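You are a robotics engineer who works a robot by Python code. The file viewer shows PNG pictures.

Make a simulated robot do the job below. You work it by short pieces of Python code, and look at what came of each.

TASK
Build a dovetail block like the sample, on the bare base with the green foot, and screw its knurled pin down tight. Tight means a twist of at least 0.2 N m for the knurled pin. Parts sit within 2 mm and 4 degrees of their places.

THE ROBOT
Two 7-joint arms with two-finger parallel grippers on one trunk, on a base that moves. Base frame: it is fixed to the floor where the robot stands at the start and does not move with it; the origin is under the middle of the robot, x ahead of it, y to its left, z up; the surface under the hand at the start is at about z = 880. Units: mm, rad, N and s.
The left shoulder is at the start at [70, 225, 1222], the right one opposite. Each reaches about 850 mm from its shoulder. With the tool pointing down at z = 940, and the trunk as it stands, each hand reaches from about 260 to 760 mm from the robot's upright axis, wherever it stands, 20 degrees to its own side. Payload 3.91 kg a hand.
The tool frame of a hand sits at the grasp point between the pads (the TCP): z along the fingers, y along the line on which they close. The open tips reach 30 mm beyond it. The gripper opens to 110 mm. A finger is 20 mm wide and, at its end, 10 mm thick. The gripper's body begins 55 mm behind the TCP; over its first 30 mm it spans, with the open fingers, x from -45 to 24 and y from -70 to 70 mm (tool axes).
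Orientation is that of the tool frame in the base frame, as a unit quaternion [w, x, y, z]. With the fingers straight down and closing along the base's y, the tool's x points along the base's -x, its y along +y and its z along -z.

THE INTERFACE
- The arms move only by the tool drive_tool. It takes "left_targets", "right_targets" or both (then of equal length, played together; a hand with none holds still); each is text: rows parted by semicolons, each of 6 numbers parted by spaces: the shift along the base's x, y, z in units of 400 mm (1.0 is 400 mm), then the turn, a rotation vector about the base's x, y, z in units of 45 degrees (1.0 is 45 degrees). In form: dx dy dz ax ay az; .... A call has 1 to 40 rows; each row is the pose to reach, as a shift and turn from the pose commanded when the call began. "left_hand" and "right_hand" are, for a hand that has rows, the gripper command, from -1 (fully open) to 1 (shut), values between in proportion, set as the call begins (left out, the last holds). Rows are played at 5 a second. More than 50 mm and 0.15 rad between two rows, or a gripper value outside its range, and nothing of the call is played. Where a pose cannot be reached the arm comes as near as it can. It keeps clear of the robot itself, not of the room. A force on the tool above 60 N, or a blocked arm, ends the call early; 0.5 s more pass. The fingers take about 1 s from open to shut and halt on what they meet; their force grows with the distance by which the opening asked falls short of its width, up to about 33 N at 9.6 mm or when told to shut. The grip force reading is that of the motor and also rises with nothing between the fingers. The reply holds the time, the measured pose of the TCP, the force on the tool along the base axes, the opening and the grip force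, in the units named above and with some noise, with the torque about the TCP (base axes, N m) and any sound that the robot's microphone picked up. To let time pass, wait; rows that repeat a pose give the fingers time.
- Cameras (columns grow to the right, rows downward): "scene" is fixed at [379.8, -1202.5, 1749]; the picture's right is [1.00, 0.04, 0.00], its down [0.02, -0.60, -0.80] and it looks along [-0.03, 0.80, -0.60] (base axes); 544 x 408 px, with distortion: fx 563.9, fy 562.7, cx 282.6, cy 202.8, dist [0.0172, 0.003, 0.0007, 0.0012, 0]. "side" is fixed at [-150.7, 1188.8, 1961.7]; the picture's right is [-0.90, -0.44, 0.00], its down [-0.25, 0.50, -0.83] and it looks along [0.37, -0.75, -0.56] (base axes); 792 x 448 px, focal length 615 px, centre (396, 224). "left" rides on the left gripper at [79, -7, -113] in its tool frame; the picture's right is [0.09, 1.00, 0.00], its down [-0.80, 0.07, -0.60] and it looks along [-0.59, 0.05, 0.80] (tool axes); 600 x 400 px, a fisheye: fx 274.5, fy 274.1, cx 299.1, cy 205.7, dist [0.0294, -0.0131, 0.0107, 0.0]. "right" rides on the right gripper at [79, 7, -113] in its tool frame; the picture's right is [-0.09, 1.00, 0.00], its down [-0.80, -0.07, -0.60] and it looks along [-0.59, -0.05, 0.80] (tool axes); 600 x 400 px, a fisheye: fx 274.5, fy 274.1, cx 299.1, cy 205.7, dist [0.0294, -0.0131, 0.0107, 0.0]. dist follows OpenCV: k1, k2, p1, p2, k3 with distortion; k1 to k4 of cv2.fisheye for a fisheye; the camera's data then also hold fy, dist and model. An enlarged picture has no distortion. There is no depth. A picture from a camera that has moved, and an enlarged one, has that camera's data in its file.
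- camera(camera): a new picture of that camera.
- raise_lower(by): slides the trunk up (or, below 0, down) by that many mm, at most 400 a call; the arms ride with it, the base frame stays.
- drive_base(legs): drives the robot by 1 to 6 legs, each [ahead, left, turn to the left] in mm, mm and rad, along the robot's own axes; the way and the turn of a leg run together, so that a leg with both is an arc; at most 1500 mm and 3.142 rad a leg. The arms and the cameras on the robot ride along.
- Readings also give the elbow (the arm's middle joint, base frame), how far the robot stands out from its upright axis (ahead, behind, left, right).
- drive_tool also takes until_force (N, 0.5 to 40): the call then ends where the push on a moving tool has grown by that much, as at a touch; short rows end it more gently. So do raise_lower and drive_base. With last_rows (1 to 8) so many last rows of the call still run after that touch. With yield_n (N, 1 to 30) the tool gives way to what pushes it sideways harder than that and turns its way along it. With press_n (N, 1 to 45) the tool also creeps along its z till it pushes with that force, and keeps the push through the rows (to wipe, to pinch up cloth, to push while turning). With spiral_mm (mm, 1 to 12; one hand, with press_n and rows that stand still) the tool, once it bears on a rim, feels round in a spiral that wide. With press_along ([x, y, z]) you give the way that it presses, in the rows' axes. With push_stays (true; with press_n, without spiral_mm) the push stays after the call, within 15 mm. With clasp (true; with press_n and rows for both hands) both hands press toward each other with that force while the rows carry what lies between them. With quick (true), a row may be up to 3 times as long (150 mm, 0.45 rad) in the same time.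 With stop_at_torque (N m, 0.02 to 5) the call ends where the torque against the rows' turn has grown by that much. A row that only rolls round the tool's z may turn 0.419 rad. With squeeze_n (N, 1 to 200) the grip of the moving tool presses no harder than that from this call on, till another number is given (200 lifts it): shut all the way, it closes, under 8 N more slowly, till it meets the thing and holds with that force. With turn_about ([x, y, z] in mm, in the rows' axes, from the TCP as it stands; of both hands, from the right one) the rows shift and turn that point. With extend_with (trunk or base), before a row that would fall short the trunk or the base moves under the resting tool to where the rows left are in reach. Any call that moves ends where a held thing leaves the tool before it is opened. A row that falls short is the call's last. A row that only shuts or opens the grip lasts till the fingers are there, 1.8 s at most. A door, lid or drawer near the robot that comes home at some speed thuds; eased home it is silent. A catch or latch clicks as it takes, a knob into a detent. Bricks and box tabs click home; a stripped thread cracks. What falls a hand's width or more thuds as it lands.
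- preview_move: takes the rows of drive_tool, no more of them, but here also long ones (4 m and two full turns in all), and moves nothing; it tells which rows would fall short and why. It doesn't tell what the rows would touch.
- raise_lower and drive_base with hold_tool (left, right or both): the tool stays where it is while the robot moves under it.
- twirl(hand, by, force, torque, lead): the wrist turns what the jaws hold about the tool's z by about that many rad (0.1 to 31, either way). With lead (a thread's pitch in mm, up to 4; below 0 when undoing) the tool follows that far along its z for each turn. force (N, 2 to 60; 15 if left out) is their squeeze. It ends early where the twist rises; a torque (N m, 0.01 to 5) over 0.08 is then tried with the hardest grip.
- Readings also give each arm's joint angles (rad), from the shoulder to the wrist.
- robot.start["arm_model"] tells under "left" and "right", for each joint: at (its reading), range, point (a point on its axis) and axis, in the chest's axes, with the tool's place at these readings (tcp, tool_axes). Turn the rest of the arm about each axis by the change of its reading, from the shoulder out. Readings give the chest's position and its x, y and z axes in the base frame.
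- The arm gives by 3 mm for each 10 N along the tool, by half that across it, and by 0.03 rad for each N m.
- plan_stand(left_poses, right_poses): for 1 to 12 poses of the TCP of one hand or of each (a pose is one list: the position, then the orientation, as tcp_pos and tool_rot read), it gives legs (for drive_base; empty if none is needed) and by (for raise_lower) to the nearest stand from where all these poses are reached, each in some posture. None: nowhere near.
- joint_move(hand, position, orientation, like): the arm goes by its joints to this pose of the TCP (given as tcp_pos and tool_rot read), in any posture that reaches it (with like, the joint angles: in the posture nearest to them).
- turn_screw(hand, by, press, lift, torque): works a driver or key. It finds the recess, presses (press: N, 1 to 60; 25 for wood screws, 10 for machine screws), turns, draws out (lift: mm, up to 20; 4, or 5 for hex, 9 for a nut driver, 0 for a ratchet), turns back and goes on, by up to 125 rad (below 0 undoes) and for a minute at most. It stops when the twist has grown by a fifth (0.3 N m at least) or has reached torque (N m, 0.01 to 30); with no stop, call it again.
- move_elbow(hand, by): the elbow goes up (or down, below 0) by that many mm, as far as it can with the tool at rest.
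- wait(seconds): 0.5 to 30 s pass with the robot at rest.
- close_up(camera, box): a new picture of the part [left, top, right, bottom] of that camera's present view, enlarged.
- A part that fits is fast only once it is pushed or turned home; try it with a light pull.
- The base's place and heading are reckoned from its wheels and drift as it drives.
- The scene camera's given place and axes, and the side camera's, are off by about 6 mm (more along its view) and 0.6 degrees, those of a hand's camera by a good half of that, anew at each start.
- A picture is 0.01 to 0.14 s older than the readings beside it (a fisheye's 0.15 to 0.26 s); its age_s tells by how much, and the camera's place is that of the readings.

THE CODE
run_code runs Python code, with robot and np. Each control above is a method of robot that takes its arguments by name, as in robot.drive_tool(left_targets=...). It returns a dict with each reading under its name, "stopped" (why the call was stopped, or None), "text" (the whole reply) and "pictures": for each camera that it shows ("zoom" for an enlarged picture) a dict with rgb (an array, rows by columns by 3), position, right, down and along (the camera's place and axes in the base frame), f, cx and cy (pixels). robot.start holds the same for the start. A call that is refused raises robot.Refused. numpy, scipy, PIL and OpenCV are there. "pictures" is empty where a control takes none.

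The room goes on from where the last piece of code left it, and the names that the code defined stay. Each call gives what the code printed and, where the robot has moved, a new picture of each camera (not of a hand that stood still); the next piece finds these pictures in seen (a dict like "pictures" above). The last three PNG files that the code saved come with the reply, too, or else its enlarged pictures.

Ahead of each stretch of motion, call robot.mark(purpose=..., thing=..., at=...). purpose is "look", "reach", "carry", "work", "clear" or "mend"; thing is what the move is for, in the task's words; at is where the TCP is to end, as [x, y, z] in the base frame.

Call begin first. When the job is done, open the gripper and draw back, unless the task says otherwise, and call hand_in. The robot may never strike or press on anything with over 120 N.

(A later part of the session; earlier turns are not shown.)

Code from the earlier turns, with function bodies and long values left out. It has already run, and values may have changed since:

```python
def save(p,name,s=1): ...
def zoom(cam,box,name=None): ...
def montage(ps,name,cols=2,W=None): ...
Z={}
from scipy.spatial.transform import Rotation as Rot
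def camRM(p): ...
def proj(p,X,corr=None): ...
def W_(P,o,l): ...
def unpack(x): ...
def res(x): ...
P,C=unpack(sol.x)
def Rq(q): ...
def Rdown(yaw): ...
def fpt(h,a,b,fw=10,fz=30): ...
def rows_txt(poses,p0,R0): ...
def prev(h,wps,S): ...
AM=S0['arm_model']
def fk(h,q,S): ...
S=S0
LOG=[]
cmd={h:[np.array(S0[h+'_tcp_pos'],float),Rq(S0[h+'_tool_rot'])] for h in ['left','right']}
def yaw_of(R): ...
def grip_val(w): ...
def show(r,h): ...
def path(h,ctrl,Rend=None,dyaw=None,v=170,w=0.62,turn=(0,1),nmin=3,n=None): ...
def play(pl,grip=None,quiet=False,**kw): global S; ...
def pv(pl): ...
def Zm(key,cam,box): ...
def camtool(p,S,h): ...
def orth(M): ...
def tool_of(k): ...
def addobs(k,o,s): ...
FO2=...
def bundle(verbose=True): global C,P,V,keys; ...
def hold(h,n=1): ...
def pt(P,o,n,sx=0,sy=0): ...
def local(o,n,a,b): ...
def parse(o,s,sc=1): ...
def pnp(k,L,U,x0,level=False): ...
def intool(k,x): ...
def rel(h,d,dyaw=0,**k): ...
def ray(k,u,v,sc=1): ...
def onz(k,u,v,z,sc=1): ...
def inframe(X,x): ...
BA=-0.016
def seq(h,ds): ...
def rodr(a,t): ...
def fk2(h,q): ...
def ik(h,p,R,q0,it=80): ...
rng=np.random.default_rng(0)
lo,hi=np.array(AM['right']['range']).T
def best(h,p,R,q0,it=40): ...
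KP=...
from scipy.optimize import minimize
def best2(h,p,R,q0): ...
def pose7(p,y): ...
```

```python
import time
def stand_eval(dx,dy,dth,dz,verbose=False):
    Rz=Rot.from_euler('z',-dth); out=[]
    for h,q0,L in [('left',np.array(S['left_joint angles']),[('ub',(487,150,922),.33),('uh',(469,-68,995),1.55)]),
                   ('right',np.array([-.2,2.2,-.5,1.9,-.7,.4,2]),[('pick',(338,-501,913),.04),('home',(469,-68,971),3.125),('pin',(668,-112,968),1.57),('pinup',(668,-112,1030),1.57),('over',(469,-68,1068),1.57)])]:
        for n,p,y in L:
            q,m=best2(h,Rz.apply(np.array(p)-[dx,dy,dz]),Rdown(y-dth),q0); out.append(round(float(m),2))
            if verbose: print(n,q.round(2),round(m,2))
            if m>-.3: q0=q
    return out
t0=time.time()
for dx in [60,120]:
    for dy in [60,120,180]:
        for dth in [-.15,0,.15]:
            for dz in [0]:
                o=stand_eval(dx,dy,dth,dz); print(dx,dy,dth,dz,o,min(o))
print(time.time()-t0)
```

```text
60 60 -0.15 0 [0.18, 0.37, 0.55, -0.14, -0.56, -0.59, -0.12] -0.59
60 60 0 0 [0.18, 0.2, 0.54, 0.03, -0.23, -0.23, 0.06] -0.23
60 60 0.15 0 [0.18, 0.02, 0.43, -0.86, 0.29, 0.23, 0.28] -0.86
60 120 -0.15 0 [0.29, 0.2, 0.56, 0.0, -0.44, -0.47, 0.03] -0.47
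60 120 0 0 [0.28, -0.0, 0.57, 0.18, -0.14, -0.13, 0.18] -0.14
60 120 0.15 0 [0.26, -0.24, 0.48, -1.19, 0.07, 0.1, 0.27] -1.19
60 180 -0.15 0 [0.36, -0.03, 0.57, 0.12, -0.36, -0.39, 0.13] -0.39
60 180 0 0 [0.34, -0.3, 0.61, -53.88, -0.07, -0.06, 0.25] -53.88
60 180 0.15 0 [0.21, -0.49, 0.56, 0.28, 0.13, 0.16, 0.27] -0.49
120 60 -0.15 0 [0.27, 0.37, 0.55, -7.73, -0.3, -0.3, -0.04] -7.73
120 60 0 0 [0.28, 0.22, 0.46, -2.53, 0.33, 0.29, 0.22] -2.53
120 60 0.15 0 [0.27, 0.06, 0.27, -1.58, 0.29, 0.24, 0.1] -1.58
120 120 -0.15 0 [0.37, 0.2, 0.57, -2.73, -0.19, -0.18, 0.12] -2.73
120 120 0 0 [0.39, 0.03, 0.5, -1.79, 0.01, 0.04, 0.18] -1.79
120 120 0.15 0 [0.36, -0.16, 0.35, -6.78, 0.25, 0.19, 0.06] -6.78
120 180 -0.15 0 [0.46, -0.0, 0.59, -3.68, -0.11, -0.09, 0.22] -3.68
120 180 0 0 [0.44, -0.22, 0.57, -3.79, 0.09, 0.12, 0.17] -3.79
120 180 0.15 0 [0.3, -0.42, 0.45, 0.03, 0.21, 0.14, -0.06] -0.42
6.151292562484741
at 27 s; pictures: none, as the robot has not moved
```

```python
def best3(h,p,R,q0,step=0.5):
    lo,hi=np.array(AM[h]['range']).T; Rm=R.as_matrix()
    def eq(x):
        t,M,_,_=fk2(h,x[:7]); return np.r_[(np.array(p)-t)/300,Rot.from_matrix(Rm@M.T).as_rotvec()]
    def jq(x):
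        t,M,pts,ax=fk2(h,x[:7]); return np.c_[-np.r_[np.cross(ax,t-pts).T/300,ax.T],np.zeros(6)]
    A=np.c_[np.r_[np.eye(7),-np.eye(7)],-np.ones(14)]
    s=minimize(lambda x:-x[7]+0.01*np.sum((x[:7]-q0)**2),np.r_[q0,0],jac=lambda x:np.r_[0.02*(x[:7]-q0),-1],bounds=[(a-step,a+step) for a in q0]+[(-2,2)],constraints=[{'type':'eq','fun':eq,'jac':jq},{'type':'ineq','fun':lambda x:A@x+np.r_[-lo,hi],'jac':lambda x:A}],method='SLSQP',options={'maxiter':40})
    return s.x[:7],(s.x[7] if np.abs(eq(s.x)).max()<2e-3 else -9)
def stand_eval(dx,dy,dth,dz,verbose=False):
    Rz=Rot.from_euler('z',-dth); out=[]
    for h,q0,L in [('left',np.array(S['left_joint angles']),[('ub',(487,150,922),.33),('uh',(469,-68,995),1.55)]),
                   ('right',np.array([-.2,2.2,-.5,1.9,-.7,.4,2]),[('pick',(338,-501,913),.04),('pre',(412,-68,975),3.125),('home',(469,-68,971),3.125),('pinup',(668,-112,1030),1.57),('pin',(668,-112,968),1.57),('over',(469,-68,1068),1.57)])]:
        last=None
        for n,p,y in L:
            w=np.r_[p,y]
            for f in ([1,1] if last is None else [.17,.33,.5,.67,.83,1]):
                ww=w if last is None else last+(w-last)*f
                q0,m=best3(h,Rz.apply(ww[:3]-[dx,dy,dz]),Rdown(ww[3]-dth),q0)
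            last=w; out.append(round(float(m),2))
            if verbose: print(n,q0.round(2),round(m,2),fk2(h,q0)[2][3].round(0))
    return out
t0=time.time(); RES=[]
for dx in [80,140,190]:
    for dy in [-20,40,100]:
        for dth in [0,.12,.24]:
            o=stand_eval(dx,dy,dth,0); RES.append((min(o),dx,dy,dth,o))
for r_ in sorted(RES,reverse=True)[:14]: print(r_)
print(time.time()-t0)
```

```text
(0.17, 80, 40, 0, [0.17, 0.27, 0.51, 0.2, 0.39, 0.28, 0.32, 0.38])
(0.11, 140, -20, 0, [0.11, 0.44, 0.23, 0.14, 0.3, 0.35, 0.37, 0.29])
(0.11, 80, 40, 0.12, [0.17, 0.14, 0.32, 0.11, 0.29, 0.26, 0.31, 0.28])
(0.09, 80, 100, 0, [0.28, 0.09, 0.54, 0.09, 0.34, 0.25, 0.3, 0.31])
(0.06, 80, -20, 0.24, [0.06, 0.19, 0.16, 0.12, 0.28, 0.26, 0.3, 0.27])
(0.05, 140, -20, 0.12, [0.12, 0.33, 0.15, 0.05, 0.21, 0.32, 0.35, 0.19])
(0.05, 80, -20, 0.12, [0.05, 0.31, 0.28, 0.21, 0.38, 0.29, 0.33, 0.37])
(0.04, 80, -20, 0, [0.04, 0.43, 0.37, 0.31, 0.45, 0.3, 0.34, 0.46])
(0.02, 190, -20, 0, [0.08, 0.4, 0.15, 0.02, 0.16, 0.37, 0.39, 0.15])
(0.02, 140, 40, 0, [0.28, 0.28, 0.3, 0.02, 0.2, 0.31, 0.34, 0.18])
(-0.0, 80, 40, 0.24, [0.17, -0.0, 0.21, 0.01, 0.2, 0.22, 0.27, 0.18])
(-0.06, 140, 100, 0, [0.38, 0.1, 0.38, -0.06, 0.13, 0.27, 0.31, 0.12])
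(-0.07, 80, 100, 0.12, [0.27, -0.07, 0.38, -0.03, 0.24, 0.22, 0.28, 0.23])
(-0.08, 140, 40, 0.12, [0.26, 0.16, 0.19, -0.08, 0.1, 0.27, 0.31, 0.09])
5.409468650817871
at 27 s; pictures: none, as the robot has not moved
```

```python
print(stand_eval(80,40,0,0,True)); print(stand_eval(0,0,0,0,True))
```

```text
ub [ 2.16  0.35 -2.39  2.04 -0.82  0.25 -2.83] 0.17 [ 317.  316. 1368.]
uh [ 2.01 -0.13 -1.88  1.59 -1.19  0.43 -1.43] 0.27 [ 340.  169. 1341.]
pick [ 0.5   2.05 -1.06  1.97 -0.95  0.2   1.64] 0.51 [  20. -498. 1334.]
pre [ 2.    0.62 -1.93  2.31 -1.26  0.18  0.1 ] 0.2 [ 306. -383. 1320.]
home [ 2.14  0.51 -2.16  2.12 -1.08  0.28 -0.02] 0.39 [ 304. -356. 1358.]
pinup [ 2.09  0.28 -2.28  1.27 -1.18  0.64  0.94] 0.28 [ 331. -291. 1355.]
pin [ 1.95  0.3  -2.24  1.26 -1.14  0.51  0.95] 0.32 [ 346. -297. 1317.]
over [ 2.45  0.51 -2.15  2.13 -1.09  0.58  1.54] 0.38 [ 252. -357. 1421.]
[0.17, 0.27, 0.51, 0.2, 0.39, 0.28, 0.32, 0.38]
ub [ 2.18  0.3  -2.57  1.79 -0.7   0.41 -3.  ] -0.0 [ 318.  304. 1373.]
uh [ 2.02 -0.08 -2.03  1.43 -1.14  0.51 -1.65] 0.32 [ 342.  185. 1343.]
pick [-0.08  2.01 -0.46  1.91 -0.91  0.25  1.86] 0.55 [  99. -499. 1340.]
pre [-1.27  2.68  1.29  1.94 -1.34  0.2  -0.08] -0.12 [ 337. -339. 1298.]
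home [-1.33  2.74  1.31  1.7  -1.38  0.2  -0.27] -0.17 [ 347. -324. 1285.]
pinup [-1.3   3.28  0.71  0.46 -1.39  0.93  0.57] -9 [ 360. -171. 1284.]
pin [-1.28  3.25  0.45  0.74 -0.79  1.    1.1 ] -0.68 [ 361. -184. 1290.]
over [-1.26  2.74  1.53  1.65 -1.64  0.29  1.23] -0.17 [ 341. -324. 1306.]
[-0.0, 0.32, 0.55, -0.12, -0.17, -9.0, -0.68, -0.17]
at 27 s; pictures: none, as the robot has not moved
```

```python
def prev2(h,wps,dx,dy,dz=0):
    p0=np.array(S[h+'_tcp_pos']); y0=yaw_of(Rq(S[h+'_tool_rot']))
    t='; '.join(' '.join('%.5f'%v for v in np.r_[(np.array(w[:3])-[dx,dy,dz]-p0)/400,0,0,(w[3]-y0)/(np.pi/4)]) for w in wps)
    return robot.preview_move(**{h+'_targets':t})['text']
def WP(xm=370): return [(338,-501,965,.04),(338,-501,912,.04),(338,-501,950,.04),((338+xm)/2,-400,970,.8),(xm,-290,975,1.6),((412+xm)/2,-180,980,2.4),(412,-68,980,3.125),(412,-68,971,3.125),(469,-68,971,3.125),(469,-68,1020,3.125),(570,-150,1030,2.4),(668,-112,1010,1.57),(668,-112,968,1.57),(668,-112,1040,1.57),(469,-68,1068,1.57),(469,-68,1008,1.57)]
for dx,dy in [(0,0),(60,0),(80,40),(100,20),(100,60),(120,40),(140,20),(140,60),(75,75),(100,100),(130,110)]:
    for xm in [370,320]:
        print(dx,dy,xm,prev2('right',WP(xm),dx,dy)[:200])
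```

```text
0 0 370 right hand would fall short: row 7, 8, 9, 10, 11, 12, 13, 14, 15, 16 (row 7: joint 1, 2 at its end (1 is at the shoulder); short by 42.0 mm and 0.262 rad; another posture of the arm reaches the last p
0 0 320 right hand would fall short: row 7, 8, 9, 10, 11, 12, 13, 14, 15, 16 (row 7: joint 1, 2 at its end (1 is at the shoulder); short by 42.0 mm and 0.244 rad; another posture of the arm reaches the last p
60 0 370 right hand would fall short: row 7, 8, 9, 10, 11, 12, 13, 14, 15, 16 (row 7: joint 1, 2 at its end (1 is at the shoulder); short by 29.0 mm and 0.175 rad; another posture of the arm reaches the last p
60 0 320 right hand would fall short: row 5, 6, 7, 8, 9, 10, 11, 12, 13, 14, 15, 16 (row 5: joint 4, 5 at its end (1 is at the shoulder); short by 53.0 mm and 0.367 rad; another posture of the arm reaches the 
80 40 370 right hand would fall short: row 12, 13, 14, 15 (row 12: joint 1, 2 at its end (1 is at the shoulder); short by 69.0 mm and 0.541 rad; another posture of the arm reaches the last pose; with extend_wit
80 40 320 right hand would fall short: row 5, 6, 7, 8, 9, 12, 13, 14, 15 (row 5: joint 4, 5 at its end (1 is at the shoulder); short by 43.0 mm and 0.297 rad; another posture of the arm reaches the last pose; w
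100 20 370 right hand would fall short: row 5, 6, 7, 8, 9, 10, 12, 13, 14, 15, 16 (row 5: joint 4, 5 at its end (1 is at the shoulder); short by 32.0 mm and 0.244 rad; another posture of the arm reaches the last
100 20 320 right hand would fall short: row 5, 6, 7, 8, 9, 10, 11, 12, 13, 14, 15, 16 (row 5: joint 4, 5 at its end (1 is at the shoulder); short by 79.0 mm and 0.576 rad; another posture of the arm reaches the 
100 60 370 right hand would fall short: row 6, 7, 12, 13, 14, 15 (row 6: joint 4, 5 at its end (1 is at the shoulder); short by 86.0 mm and 0.611 rad; another posture of the arm reaches the last pose; with exten
100 60 320 right hand would fall short: row 5, 6, 7, 8, 9, 10, 11, 12, 13, 14, 15 (row 5: joint 4, 5 at its end (1 is at the shoulder); short by 44.0 mm and 0.314 rad; another posture of the arm reaches the last
120 40 370 right hand would fall short: row 5, 6, 7, 8, 9, 10, 11, 12, 13, 14, 15 (row 5: joint 4, 5 at its end (1 is at the shoulder); short by 42.0 mm and 0.297 rad; another posture of the arm reaches the last
120 40 320 right hand would fall short: row 5, 6, 7, 8, 9, 10, 11, 12, 13, 14, 15 (row 5: joint 4 at its end (1 is at the shoulder); short by 79.0 mm and 0.576 rad; another posture of the arm reaches the last po
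140 20 370 right hand would fall short: row 5, 6, 7, 8, 9, 10, 11, 12, 13, 14, 15 (row 5: joint 4, 5 at its end (1 is at the shoulder); short by 88.0 mm and 0.646 rad; another posture of the arm reaches the last
140 20 320 right hand would fall short: row 5, 6, 7, 8, 9, 10, 11, 12, 13, 14, 15 (row 5: joint 4, 5 at its end (1 is at the shoulder); short by 109.0 mm and 0.785 rad; another posture of the arm reaches the las
140 60 370 right hand would fall short: row 5, 6, 7, 8, 9, 10, 11, 12, 13, 14 (row 5: joint 4, 5 at its end (1 is at the shoulder); short by 43.0 mm and 0.297 rad; another posture of the arm reaches the last pos
140 60 320 right hand would fall short: row 5, 6, 7, 8, 9, 10, 11, 12, 13, 14 (row 5: joint 4, 5 at its end (1 is at the shoulder); short by 71.0 mm and 0.506 rad; another posture of the arm reaches the last pos
75 75 370 right hand would fall short: row 12, 13, 14, 15 (row 12: joint 1, 2 at its end (1 is at the shoulder); short by 50.0 mm and 0.367 rad; another posture of the arm reaches the last pose; with extend_wit
75 75 320 right hand would fall short: row 5, 6, 7, 8, 9, 12, 13, 14, 15 (row 5: joint 4, 5 at its end (1 is at the shoulder); short by 6.0 mm and 0.035 rad; another posture of the arm reaches the last pose; wi
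100 100 370 right hand would fall short: row 6, 7, 12, 13, 14 (row 6: joint 4, 5 at its end (1 is at the shoulder); short by 10.0 mm and 0.07 rad; another posture of the arm reaches the last pose; with extend_wit
100 100 320 right hand would fall short: row 5, 6, 7, 8, 9, 10, 12, 13, 14 (row 5: joint 4, 5 at its end (1 is at the shoulder); short by 6.0 mm and 0.035 rad; another posture of the arm reaches the last pose; wi
130 110 370 right hand would fall short: row 6, 7, 8, 9, 10 (row 6: joint 4, 5 at its end (1 is at the shoulder); short by 84.0 mm and 0.611 rad; another posture of the arm reaches the last pose; with extend_with
130 110 320 right hand would fall short: row 5, 6, 7, 8, 9, 10, 11 (row 5: joint 4, 5 at its end (1 is at the shoulder); short by 18.0 mm and 0.122 rad; another posture of the arm reaches the last pose; with exte
at 27 s; pictures: scene, side
```

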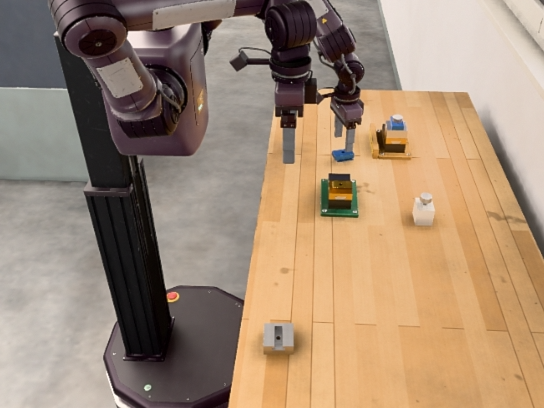

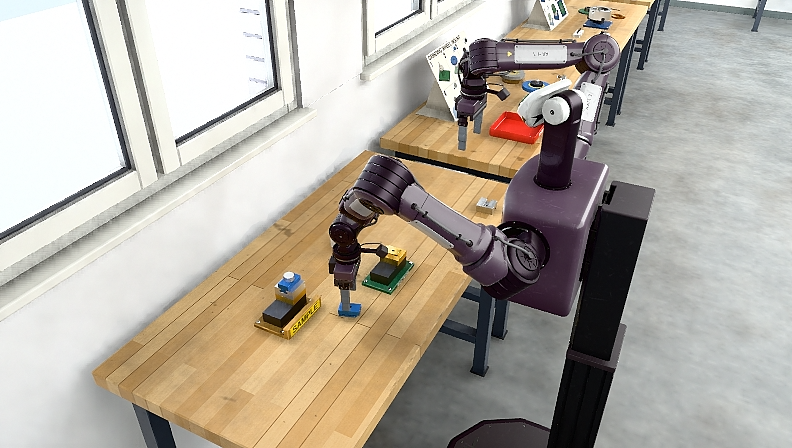

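```python
def jpath(h,qa,qb,off):
    for f in np.linspace(0,1,9):
        t,M,pts,_=fk2(h,qa+(qb-qa)*f); print('  ',(t+off).round(0),'tilt %.2f'%np.arccos(-M[2,2]),'yaw %.2f'%yaw_of(Rot.from_matrix(M)),'elb',(pts[3]+off).round(0))
def sol_at(h,p,y,q0,off):
    q=np.array(q0,float)
    for i in range(3): q,m=best3(h,np.array(p)-off,Rdown(y),q,0.35)
    print(p,q.round(2),round(m,2)); return q
off=np.array([75,50,0.])
qa=sol_at('right',(338,-501,960),.04,[-.1,2.0,-.5,1.95,-.9,.3,1.8],off)
qb=sol_at('right',(400,-90,1020),3.125,[2,.62,-1.93,2.31,-1.26,.18,.1],off)
jpath('right',qa,qb,off)
qa=sol_at('right',(469,-68,1040),3.125,[-1,2.5,1.1,2.1,-1.3,.3,-.1],off)
qb=sol_at('right',(668,-112,1040),1.57,[2.09,.28,-2.28,1.27,-1.18,.64,.94],off)
jpath('right',qa,qb,off)
off=np.array([0,0,195.])
qb=sol_at('right',(338,-501,985),.04,[0.05,.2,.94,1.6,-.6,-1.7,-.4],off)
jpath('right',np.array(S['right_joint angles']),qb,off)
def WP(xm=410): return [(338,-501,965,.04),(338,-501,912,.04),(338,-501,950,.04),(385,-400,970,.8),(xm,-290,975,1.6),(xm,-180,980,2.4),(414,-68,980,3.125),(414,-68,971,3.125),(469,-68,971,3.125),(469,-68,1020,3.125),(570,-150,1030,2.4),(668,-112,1010,1.57),(668,-112,968,1.57),(668,-112,1040,1.57),(469,-68,1068,1.57),(469,-68,1008,1.57)]
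WL=[(487,150,962,.33),(487,150,922,.33),(487,150,1000,.5),(470,-12,1005,1.55),(470,-12,994,1.55),(469,-72,994,1.55),(469,-72,1030,1.55)]
for dx,dy,dz in [(60,70,0),(70,80,0),(110,110,0),(120,110,0),(110,120,0),(120,120,0),(130,100,0),(140,90,0),(130,100,-50),(130,100,50),(140,90,50),(150,80,50),(140,100,80),(160,80,100)]:
    print(dx,dy,dz,prev2('right',WP(420),dx,dy,dz)[:130],'|',prev2('left',WL,dx,dy,dz)[:130])
```

```text
(338, -501, 960) [ 0.49  2.13 -0.96  1.96 -1.03  0.31  1.62] 0.43
(400, -90, 1020) [ 2.12  0.77 -1.88  2.39 -1.34  0.33  0.04] 0.12
code33:4: RuntimeWarning: invalid value encountered in arccos
  t,M,pts,_=fk2(h,qa+(qb-qa)*f); print('  ',(t+off).round(0),'tilt %.2f'%np.arccos(-M[2,2]),'yaw %.2f'%yaw_of(Rot.from_matrix(M)),'elb',(pts[3]+off).round(0))
   [ 338. -501.  960.] tilt nan yaw 0.04 elb [  87. -437. 1355.]
   [ 366. -422.  928.] tilt 0.20 yaw 0.34 elb [  90. -458. 1302.]
   [ 398. -338.  919.] tilt 0.36 yaw 0.71 elb [ 113. -471. 1256.]
   [ 422. -255.  929.] tilt 0.47 yaw 1.11 elb [ 152. -475. 1224.]
   [ 432. -184.  951.] tilt 0.51 yaw 1.52 elb [ 200. -470. 1210.]
   [ 429. -128.  975.] tilt 0.48 yaw 1.92 elb [ 251. -456. 1216.]
   [418. -94. 994.] tilt 0.38 yaw 2.34 elb [ 296. -434. 1241.]
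   [ 406.  -81. 1008.] tilt 0.22 yaw 2.75 elb [ 328. -405. 1283.]
   [ 400.  -90. 1020.] tilt nan yaw 3.12 elb [ 344. -369. 1336.]
(469, -68, 1040) [-1.07  2.5   1.3   2.1  -1.4   0.36 -0.12] 0.06
(668, -112, 1040) [ 2.1   0.28 -2.3   1.24 -1.2   0.66  0.9 ] 0.27
   [ 469.  -68. 1040.] tilt nan yaw 3.13 elb [ 369. -338. 1338.]
   [ 521. -225. 1077.] tilt 0.08 yaw 2.50 elb [ 277. -403. 1365.]
   [ 512. -338. 1077.] tilt 0.20 yaw 1.95 elb [ 195. -450. 1329.]
   [ 503. -362. 1027.] tilt 0.46 yaw 1.55 elb [ 162. -473. 1251.]
   [ 524. -296.  971.] tilt 0.73 yaw 1.41 elb [ 192. -467. 1175.]
   [ 555. -181.  948.] tilt 0.88 yaw 1.51 elb [ 270. -436. 1140.]
   [572. -83. 950.] tilt 0.80 yaw 1.67 elb [ 356. -383. 1169.]
   [601. -56. 965.] tilt 0.49 yaw 1.70 elb [ 409. -316. 1252.]
   [ 668. -112. 1040.] tilt nan yaw 1.57 elb [ 404. -242. 1358.]
(338, -501, 985) [ 0.02  0.02  0.81  1.76 -0.01 -1.79 -0.84] 0.22
   [ 349. -312. 1432.] tilt nan yaw -0.00 elb [  62. -400. 1660.]
   [ 432. -324. 1432.] tilt 0.39 yaw 0.50 elb [  70. -465. 1596.]
   [ 508. -342. 1461.] tilt 0.84 yaw 0.69 elb [  79. -508. 1515.]
   [ 558. -397. 1498.] tilt 1.25 yaw 0.46 elb [  87. -524. 1426.]
   [ 573. -493. 1502.] tilt 1.50 yaw -0.04 elb [  93. -513. 1335.]
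   [ 548. -601. 1436.] tilt 1.48 yaw -0.40 elb [  96. -475. 1252.]
   [ 491. -662. 1295.] tilt 1.15 yaw -0.41 elb [  97. -413. 1184.]
   [ 415. -630. 1123.] tilt 0.63 yaw -0.16 elb [  95. -334. 1137.]
   [ 338. -501.  985.] tilt nan yaw 0.04 elb [  91. -245. 1117.]
60 70 0 right hand would fall short: row 12, 13, 14, 15 (row 12: joint 1, 2 at its end (1 is at the shoulder); short by 64.0 mm and 0.489  | every row is in reach
70 80 0 right hand would fall short: row 12, 13, 14, 15 (row 12: joint 1, 2 at its end (1 is at the shoulder); short by 51.0 mm and 0.384  | every row is in reach
110 110 0 right hand would fall short: row 13 (row 13: joint 1, 2 at its end (1 is at the shoulder); short by 32.0 mm and 0.0 rad; another p | left hand would fall short: row 6, 7 (row 6: the arm would meet the robot's body; short by 26.0 mm and 0.0 rad; the last pose is i
120 110 0 right hand would fall short: row 7 (row 7: joint 1, 4, 5 at its end (1 is at the shoulder); short by 52.0 mm and 0.367 rad; anothe | left hand would fall short: row 6, 7 (row 6: the arm would meet the robot's body; short by 26.0 mm and 0.0 rad; the last pose is i
110 120 0 every row is in reach | left hand would fall short: row 6, 7 (row 6: the arm would meet the robot's body; short by 34.0 mm and 0.0 rad; no clear posture r
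120 120 0 right hand would fall short: row 7 (row 7: joint 4, 5 at its end (1 is at the shoulder); short by 53.0 mm and 0.349 rad; another p | left hand would fall short: row 6, 7 (row 6: the arm would meet the robot's body; short by 34.0 mm and 0.0 rad; no clear posture r
130 100 0 right hand would fall short: row 6, 7, 8 (row 6: joint 4, 5 at its end (1 is at the shoulder); short by 10.0 mm and 0.07 rad; anot | left hand would fall short: row 6 (row 6: the arm would meet the robot's body; short by 17.0 mm and 0.0 rad; another posture of th
140 90 0 right hand would fall short: row 6, 7, 8, 9 (row 6: joint 4, 5 at its end (1 is at the shoulder); short by 46.0 mm and 0.332 rad;  | left hand would fall short: row 6 (row 6: the arm would meet the robot's body; short by 9.0 mm and 0.0 rad; another posture of the
130 100 -50 right hand would fall short: row 6, 7, 8, 9 (row 6: joint 4, 5 at its end (1 is at the shoulder); short by 27.0 mm and 0.209 rad;  | left hand would fall short: row 6 (row 6: the arm would meet the robot's body; short by 18.0 mm and 0.0 rad; another posture of th
130 100 50 right hand would fall short: row 13 (row 13: joint 1, 2 at its end (1 is at the shoulder); short by 41.0 mm and 0.0 rad; another p | left hand would fall short: row 6 (row 6: the arm would meet the robot's body; short by 18.0 mm and 0.0 rad; another posture of th
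140 90 50 right hand would fall short: row 7, 8, 13 (row 7: joint 1, 4 at its end (1 is at the shoulder); short by 105.0 mm and 0.681 rad; a | left hand would fall short: row 6 (row 6: the arm would meet the robot's body; short by 10.0 mm and 0.0 rad; another posture of th
150 80 50 right hand would fall short: row 6, 7, 8, 9, 13 (row 6: joint 4, 5 at its end (1 is at the shoulder); short by 44.0 mm and 0.314 r | every row is in reach
140 100 80 every row is in reach | left hand would fall short: row 6 (row 6: the arm would meet the robot's body; short by 19.0 mm and 0.0 rad; another posture of th
160 80 100 every row is in reach | every row is in reach
at 27 s; pictures: scene, side
```

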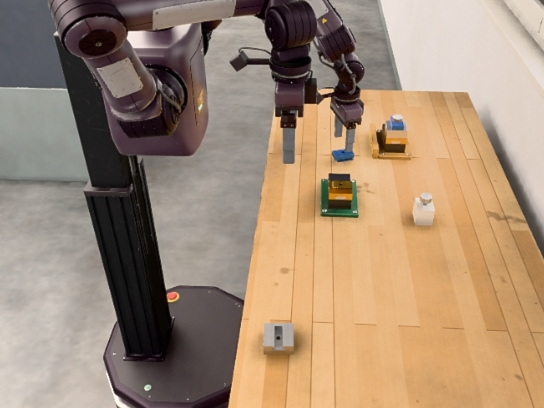

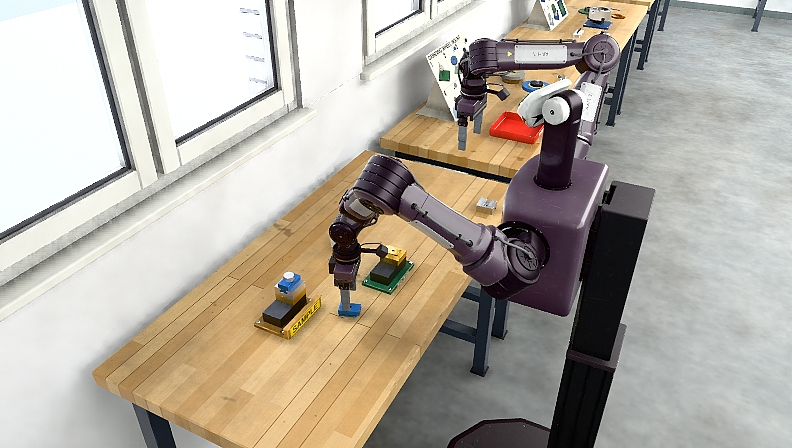

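```python
a=zoom('side',[340,260,660,448]); b=zoom('scene',[90,250,300,408]); montage([a,b],'a.png')
for dx,dy in [(75,20),(75,30),(75,40),(55,45),(55,58),(75,58),(95,58),(75,75),(75,85),(95,75),(55,75)]:
    print(dx,dy,prev2('right',WP(415)[:10],dx,dy)[:130],'|',prev2('left',WL,dx,dy)[:130])
```

```text
75 20 right hand would fall short: row 7, 8, 9, 10 (row 7: joint 1, 2 at its end (1 is at the shoulder); short by 8.0 mm and 0.052 rad;  | every row is in reach
75 30 right hand would fall short: row 9 (row 9: joint 1, 2 at its end (1 is at the shoulder); short by 46.0 mm and 0.0 rad; another pos | every row is in reach
75 40 every row is in reach | every row is in reach
55 45 right hand would fall short: row 9 (row 9: joint 1, 2 at its end (1 is at the shoulder); short by 8.0 mm and 0.0 rad; another post | every row is in reach
55 58 every row is in reach | every row is in reach
75 58 every row is in reach | every row is in reach
95 58 every row is in reach | every row is in reach
75 75 every row is in reach | every row is in reach
75 85 every row is in reach | every row is in reach
95 75 every row is in reach | every row is in reach
55 75 every row is in reach | every row is in reach
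at 27 s; pictures: scene, side, a.png
```

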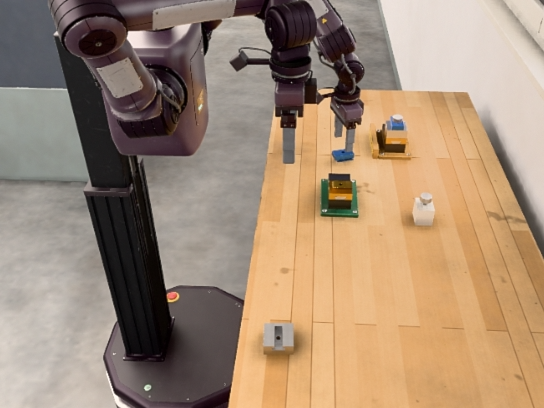

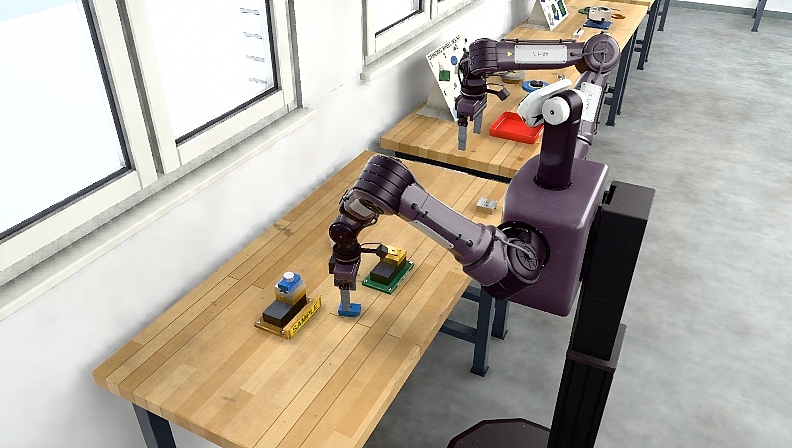

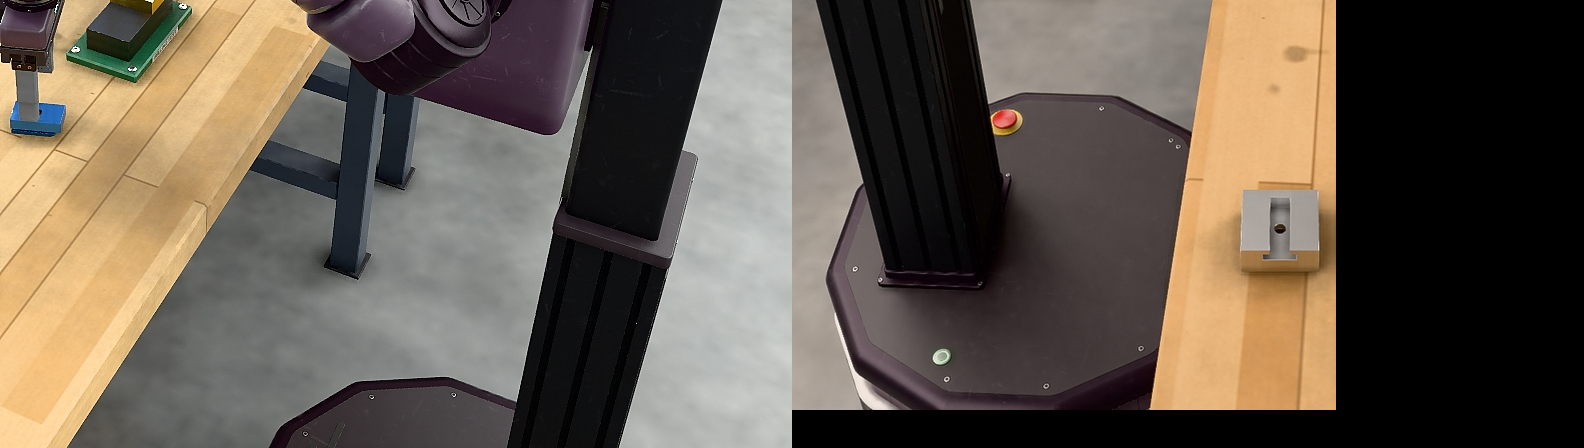

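```python
robot.mark(purpose='reach',thing='silver dovetail block',at=[338.4,-500.6,912])
r=robot.drive_base(legs=[[78,72,0]],hold_tool='left'); S=r; LOG.append(r); print(r['text'])
for h in ['left','right']: cmd[h]=[np.array(r[h+'_tcp_pos'],float),Rq(r[h+'_tool_rot'])]
t1=prev2('right',WP(415)[:10],0,0); t2=prev2('left',WL,0,0); print(t1,'|',t2)
if r['stopped'] is None and t1.startswith('every'):
    r=play({'right':path('right',[[338.4,-500.6,1060],[338.4,-500.6,958]],Rdown(0.041),v=200)},{'right':grip_val(76)})
    Zm('s1_r','right',[240,88,370,218]);Zm('f1a_r','right',[185,145,255,215]);Zm('f1b_r','right',[350,135,420,205]);Zm('u2_l','left',[240,90,350,200])
    montage([Z[k] for k in ['s1_r','f1a_r','f1b_r','u2_l']],'a.png')
    t=tool_of('s1_r'); print(t[0],yaw_of(t[1]),t[1].apply([0,0,1]))
```

```text
time_s: 29.9
left_tcp_pos: [486.5, 150.9, 960.1]
left_tool_rot: [0.001, -0.163, 0.987, 0.0]
left_contact_force: [0.7, -0.3, 0.2]
left_torque: [-0.01, -0.02, 0.01]
left_width: 69.7
left_grasp_force: 0.1
left_joint angles: [2.29, 0.258, -2.365, 2.047, -0.773, 0.379, -2.724]
left_elbow: [378.8, 364.0, 1403.0]
right_tcp_pos: [431.9, -240.2, 1235.4]
right_tool_rot: [-0.001, -0.001, 1.0, 0.001]
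right_contact_force: [0.0, -0.9, 0.0]
right_torque: [0.0, 0.01, 0.01]
right_width: 109.9
right_grasp_force: 0.1
right_joint angles: [0.115, 2.491, 0.363, 2.018, -1.466, 1.019, 2.204]
right_elbow: [141.8, -331.5, 1464.1]
trunk travel left (down, up): [-716.0, 224.0]
robot x, y, heading: [77.2, 74.7, 0.001]
stands out: [457.0, 265.0, 359.0, 480.0]
chest position: [82.6, 71.9, 1220.8]
chest axes: [[1.0, 0.0014, -0.0038], [-0.0014, 1.0, 0.0004], [0.0038, -0.0004, 1.0]]
every row is in reach | every row is in reach
right t 33.5 pos [336.3, -500.9, 959.5] yaw 0.0380 z [0.002 0.   ] F [-0.3, 0.3, 0.0] T [0.03, 0.03, -0.01] w 76.1 g 0.0 stop None
   q [0.449, 2.162, -0.977, 1.915, -0.974, 0.349, 1.581] elb [90.3, -410.4, 1365.7] cmd [ 338.4 -500.6  958. ] 0.0410
    ["right joints allow a turn about the tool's z of: [1.571, -4.887]"]
[ 335.171 -500.703  960.353] 0.03650182233499578 [ 0.001 -0.001 -1.   ]
at 34 s; pictures: scene, right, side, a.png
```

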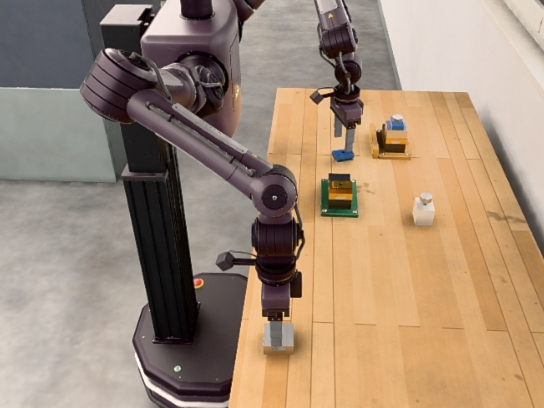

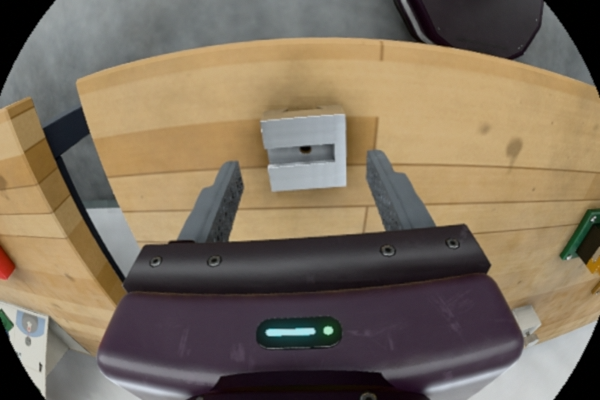

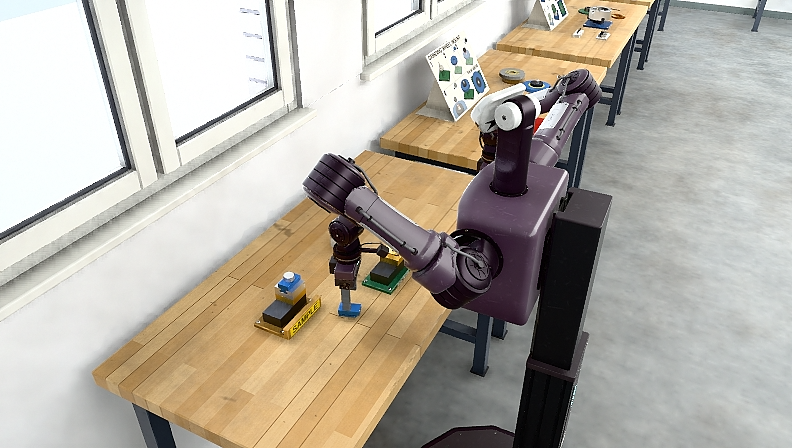

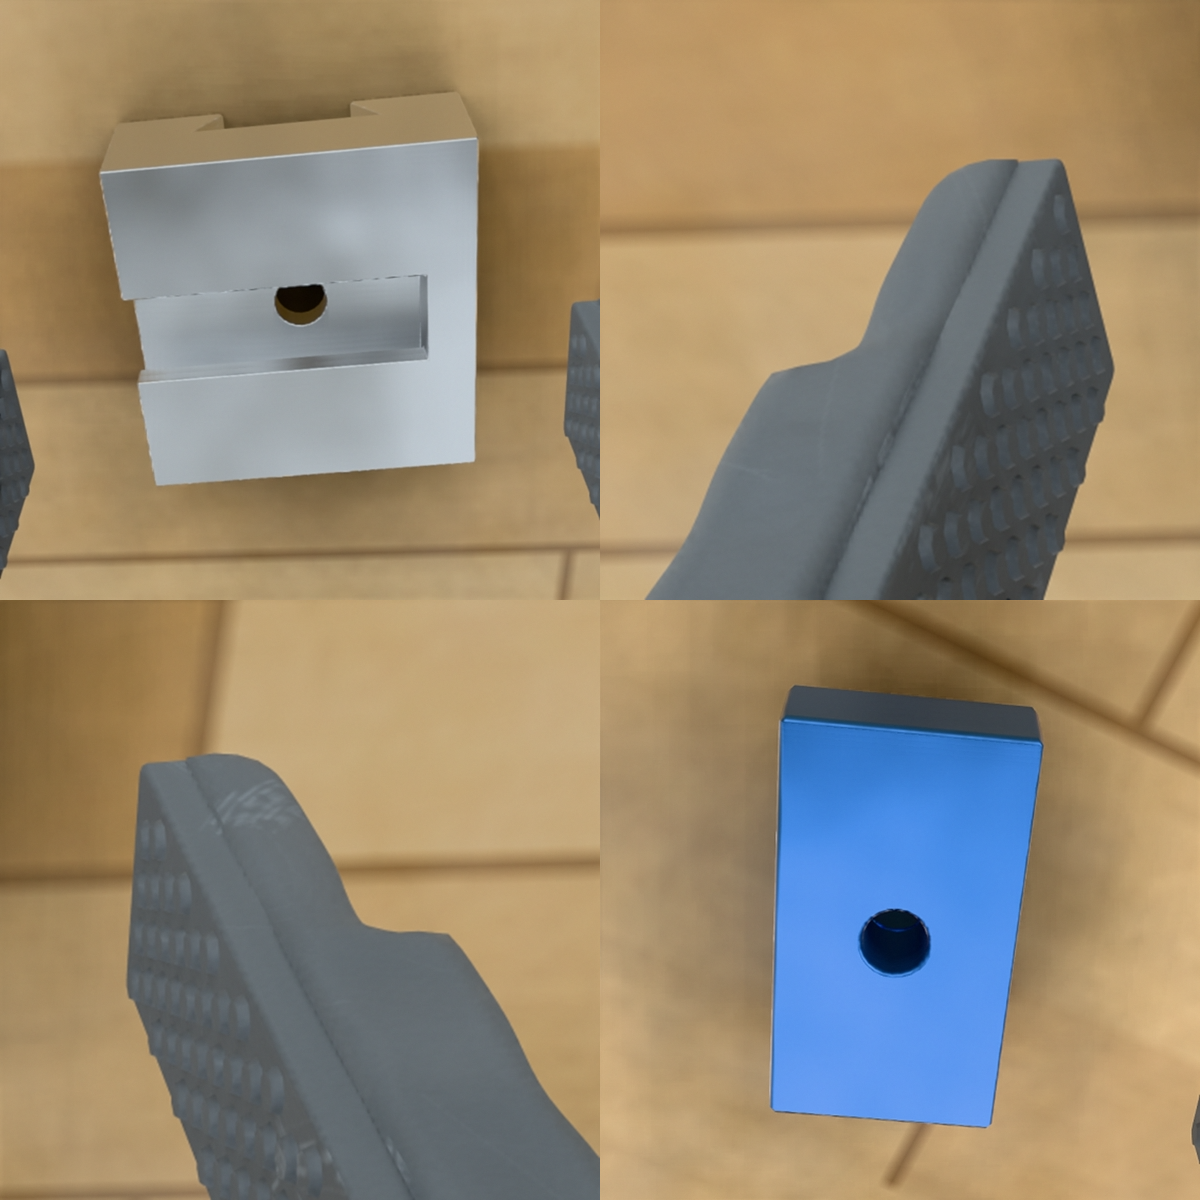

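```python
FO2+=[('f1a_r',1,-1,76.1,462,158),('f1a_r',-1,-1,76.1,515,371),('f1b_r',1,1,76.1,141,163),('f1b_r',-1,1,76.1,127,375)]
s1="t-- 100 173;t-+ 478 138;t++ 474 462;t+- 157 486;b-- 116 123;b-+ 458 92;sl-- 123 300;sl+- 138 382"
addobs('s1_r','s',s1)
u1="t-- 176 105;t-+ 443 129;t++ 391 522;t+- 169 505;b-- 189 74;b-+ 434 96;h00 293.5 334"
addobs('u1_l','u',u1)
P0=dict(P); sol=bundle()
for lv in (True,False):
    x,e=pnp('s1_r',*parse('s',s1),[338,-500,880,.04],lv); print(x,round(e,2),intool('s1_r',x))
x,e=pnp('s1_r',*parse('s',s1),[338,-500,880,.04],True)
for u,v in [(428,275),(428,359)]: print(inframe(onz('s1_r',u,v,x[2]+P['hs']),x))
for u,v in [(223,113),(352,101)]: print(inframe(onz('s1_r',u,v,x[2]),x))
xs1=x
x,e=pnp('u2_l',*parse('u',"t-- 179 117;t-+ 445 141;t++ 391 528;t+- 171 511;b-- 191 85;b-+ 435 108;h00 294.5 342.5"),[487,150,880,.33],True); print(x,round(e,2),intool('u2_l',x))
```

```text
zt 881.366 ± 0.97 | W 54.8167 ± 0.125 | Lb 85.1395 ± 0.16 | zf 12.7641 ± 0.169 | hb 28.4598 ± 0.146 | th 7.9953 ± 0.079 | tw 14.1263 ± 0.047 | hg 17.7378 ± 0.085 | hs 24.0273 ± 0.114 | bw 15.6095 ± 0.037 | bh 12.9277 ± 0.079 | bl 27.4982 ± 0.052 | bt 10.2532 ± 0.151 | sw 7.3653 ± 0.077 | Tw 12.2168 ± 0.103 | Td 10.3834 ± 0.203 | Tl 4.5272 ± 0.252 | bx 468.3732 ± 0.538 | by -68.5044 ± 0.328 | ba -0.0181 ± 0.001 | gx 337.0204 ± 0.483 | gy -91.1854 ± 0.303 | ga -0.156 ± 0.001 | sx 338.2147 ± 0.599 | sy -499.465 ± 0.489 | sa 0.04 ± 0.001 | ux 486.3105 ± 0.586 | uy 149.3019 ± 0.466 | ua 0.3275 ± 0.001 | mx 632.5592 ± 0.7 | my 197.6187 ± 0.574 | ma -0.0174 ± 0.002 | px 666.9844 ± 0.703 | py -112.1033 ± 0.479 | pa -0.0137 ± 0.004 | pw 19.6886 ± 0.092 | ph 45.0377 ± 0.19 | pz 69.6872 ± 0.284 | pdx -0.0062 ± 0.225 | pdy 0.0623 ± 0.308 | mz 110.0727 ± 0.341 | pl 24.6813 ± 0.136 | dWs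 0.4447 ± 0.129 | dWg 0.4719 ± 0.116 | fw 9.5835 ± 0.081 | fz 29.6521 ± 0.481 | fy 0.6233 ± 0.229 | Gx 368.8112 ± 0.493 | Gy -59.9578 ± 0.318 | Ga 0.6978 ± 0.002 | 
{'s': [-0.0261, 2.3156, 15.3689, -0.0011, 0.0069, -0.0014], 'd': [-3.6059, -0.522, 5.9307, -0.0063, -0.0068, 0.0036], 'r': [-1.8509, 1.7776, -2.9616, -0.0069, 0.005, -0.0014], 'l': [3.5471, -0.8316, 3.7318, 0.0057, 0.0064, 0.0016]}
{('l', 0.0): [-0.5034, -0.8271, -0.5014, -0.0004, 0.0011, 0.0001], ('l', 3.2): [0.4748, 0.1895, -0.7025, -0.0005, -0.0005, -0.0009], ('l', 8.1): [0.2598, 0.4649, 0.5991, 0.0017, 0.0001, 0.001], ('l', 27.2): [-0.5161, -0.1705, 0.4509, -0.0003, 0.0009, 0.0001], ('r', 0.0): [0.3908, 0.5647, -0.1641, -0.0008, 0.0005, -0.0001], ('r', 33.5): [-0.5726, -0.155, 0.241, 0.0002, 0.0001, 0.0013]}
0.7873918286242517 3.0138438224331594
[ 338.184 -498.825  881.718    0.037] 0.65 [  3.08    1.767 -78.635   0.001]
[ 338.112 -498.855  881.733    0.037   -0.002    0.003] 0.62 [  3.007   1.739 -78.62    0.     -0.002   0.003]
[-7.241 20.169 24.027]
[ 7.238 19.974 24.027]
[-27.715 -10.303   0.   ]
[-27.702  10.685   0.   ]
[485.692 150.471 881.197   0.326] 0.99 [  1.105  -1.047 -80.213  -0.002]
at 34 s; pictures: none, as the robot has not moved
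```

```python
r=play({'right':path('right',[cmd['right'][0]+[3.0,1.85,-20],cmd['right'][0]+[3.0,1.85,-46.2]],v=80)})
r=play({'right':hold('right')},{'right':1})
Zm('s2_r','right',[225,100,385,260]); save(Z['s2_r'],'a.png',1.5)
```

```text
right t 34.9 pos [338.6, -499.2, 913.3] yaw 0.0380 z [0. 0.] F [0.1, -0.9, -0.9] T [0.03, -0.02, 0.0] w 76.1 g 0.0 stop None
   q [0.419, 2.063, -1.035, 1.881, -0.906, 0.265, 1.59] elb [106.5, -427.2, 1342.8] cmd [ 341.4  -498.75  911.8 ] 0.0410
    ["right joints allow a turn about the tool's z of: [1.396, -5.061]"]
right t 36.1 pos [338.6, -499.4, 913.3] yaw 0.0380 z [-0.002 -0.   ] F [-1.2, 0.3, 0.5] T [-0.06, -0.04, -0.01] w 55.8 g 33.2 stop None
   q [0.417, 2.061, -1.031, 1.878, -0.909, 0.267, 1.588] elb [104.5, -426.0, 1339.7] cmd [ 341.4  -498.75  911.8 ] 0.0410
    ["right joints allow a turn about the tool's z of: [1.396, -5.061]"]
at 36 s; pictures: scene, right, side, a.png
```

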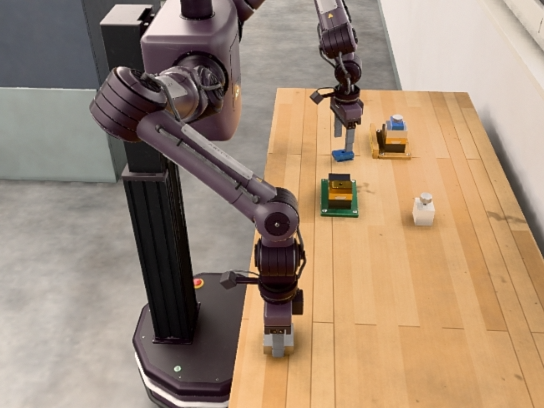

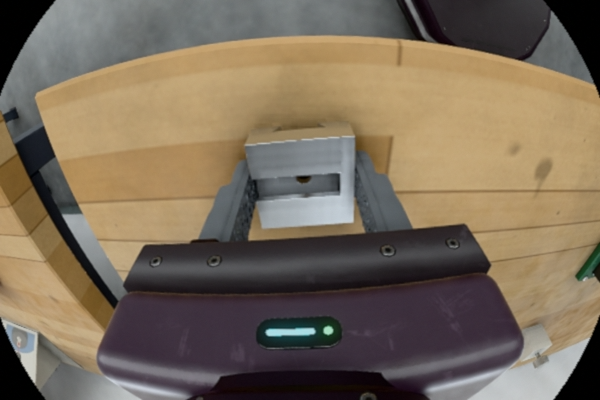

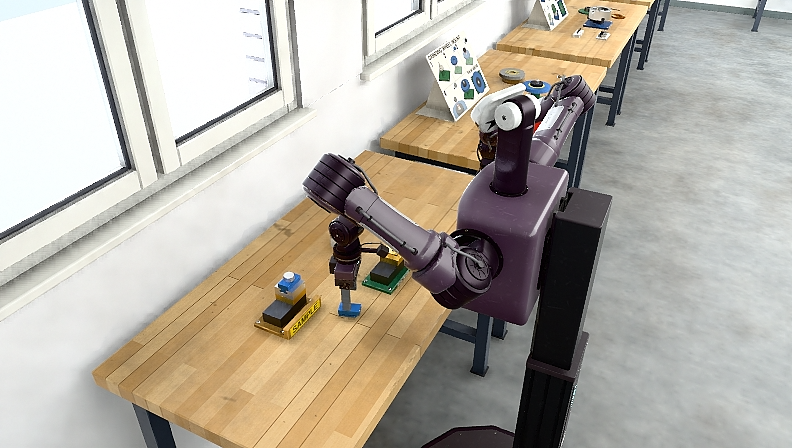

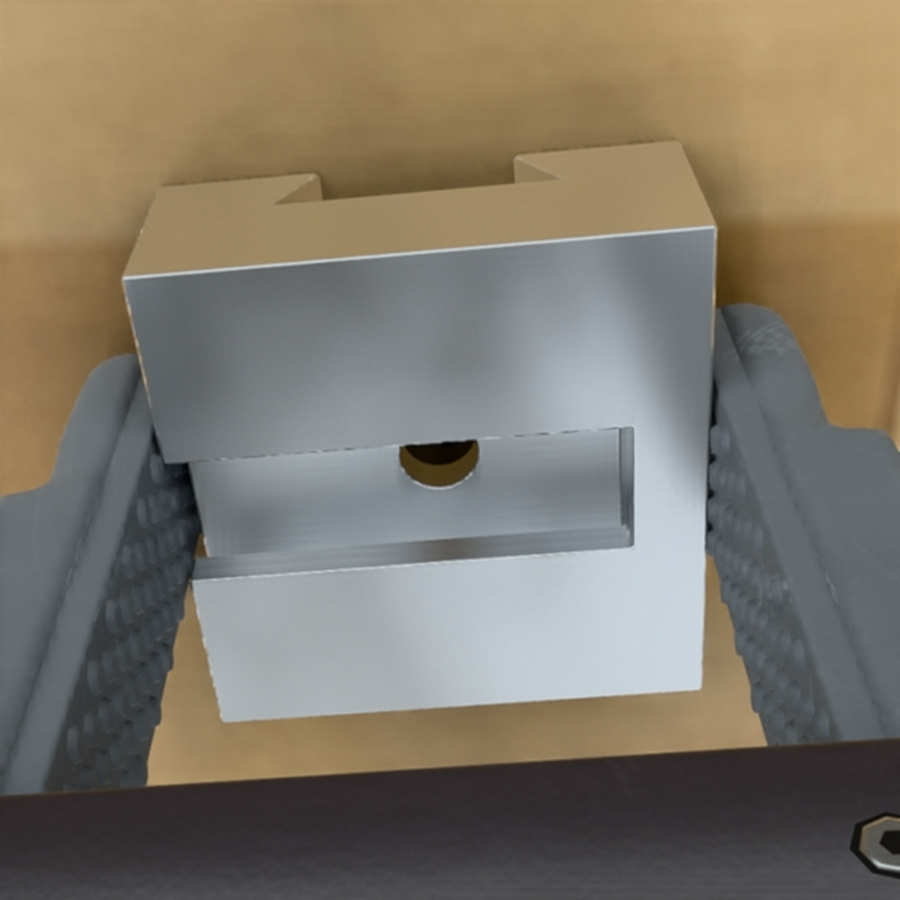

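```python
s2="t-- 123 277;t-+ 717 226;t++ 702 689;t+- 222 722;b-- 160 186;b-+ 678 140;sl-- 164 465;sl+- 191 580"
x,e=pnp('s2_r',*parse('s',s2,1.5),[338,-500,880,.04]); print(x,round(e,2),intool('s2_r',x))
pl={'right':path('right',[[343,-497,940],[415,-380,940],[417,-270,945],[417,-190,984],[417.3,-66.3,986],[417.3,-66.3,975]],Rdown(np.pi+BA+0.003),dyaw=np.pi+BA+0.003-0.041,turn=(0.03,0.8),w=0.62,v=105)}
print(len(pl['right']),[(p.round(0).tolist(),round(float(yaw_of(R)),2)) for p,R in pl['right']]); pv(pl)
```

```text
[ 338.219 -499.176  879.484    0.038   -0.001    0.003] 0.4 [  0.184   0.034 -33.423  -0.001  -0.001   0.003]
33 [([342.0, -497.0, 918.0], 0.04), ([347.0, -490.0, 929.0], 0.07), ([357.0, -474.0, 936.0], 0.18), ([367.0, -458.0, 939.0], 0.3), ([375.0, -444.0, 940.0], 0.42), ([383.0, -432.0, 940.0], 0.54), ([390.0, -419.0, 940.0], 0.67), ([396.0, -408.0, 940.0], 0.79), ([401.0, -396.0, 940.0], 0.91), ([405.0, -385.0, 941.0], 1.03), ([409.0, -373.0, 941.0], 1.15), ([411.0, -362.0, 941.0], 1.27), ([414.0, -351.0, 941.0], 1.4), ([415.0, -339.0, 942.0], 1.52), ([416.0, -328.0, 942.0], 1.64), ([416.0, -316.0, 943.0], 1.76), ([416.0, -305.0, 944.0], 1.88), ([417.0, -293.0, 946.0], 2.0), ([417.0, -282.0, 948.0], 2.13), ([417.0, -270.0, 950.0], 2.25), ([417.0, -258.0, 954.0], 2.37), ([417.0, -245.0, 958.0], 2.49), ([417.0, -233.0, 963.0], 2.61), ([417.0, -219.0, 969.0], 2.73), ([417.0, -204.0, 975.0], 2.85), ([417.0, -186.0, 979.0], 2.98), ([417.0, -166.0, 982.0], 3.09), ([417.0, -145.0, 984.0], 3.13), ([417.0, -125.0, 985.0], 3.13), ([417.0, -104.0, 985.0], 3.13), ([417.0, -84.0, 983.0], 3.13), ([417.0, -71.0, 980.0], 3.13), ([417.0, -66.0, 975.0], 3.13)]
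every row is in reach
at 36 s; pictures: scene, side
```

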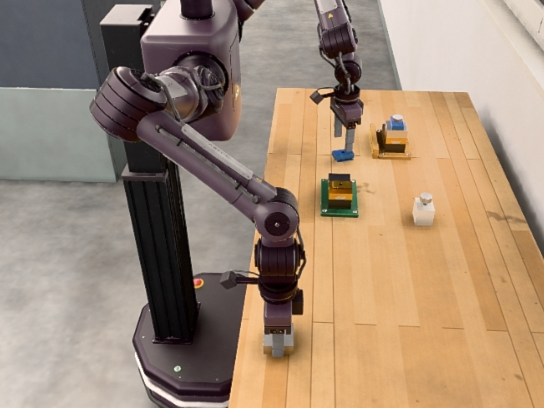

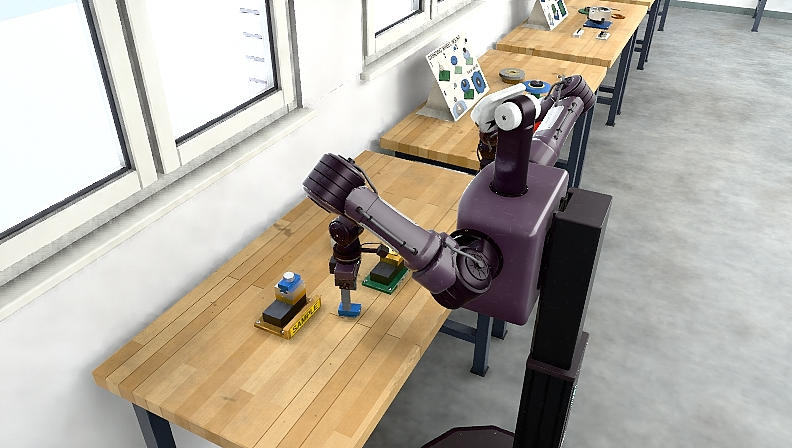

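```python
robot.mark(purpose='carry',thing='silver dovetail block',at=[416,-67,973])
r=play(pl)
Zm('s3_r','right',[205,0,395,190]); save(Z['s3_r'],'a.png',2)
Zm('s3_s','scene',[298,165,358,210]);Zm('s3_d','side',[375,235,435,280]);montage([Z['s3_s'],Z['s3_d']],'b.png')
t=tool_of('s3_r'); print(t[0],yaw_of(t[1]),t[1].apply([0,0,1]))
```

```text
right t 43.1 pos [415.6, -67.1, 974.9] yaw 3.1316 z [-0.006  0.002] F [-0.1, 0.2, -1.8] T [0.01, 0.01, -0.03] w 55.8 g 32.7 stop None
   q [-0.85, 2.529, 0.887, 2.36, -1.014, 0.255, 0.061] elb [346.7, -310.3, 1380.2] cmd [417.3 -66.3 975. ] 3.1286
    ["right joints allow a turn about the tool's z of: [2.967, -2.967]"]
[414.115 -67.423 975.909] 3.128250447851631 [-0.005  0.    -1.   ]
at 43 s; pictures: scene, right, side, a.png, b.png
```

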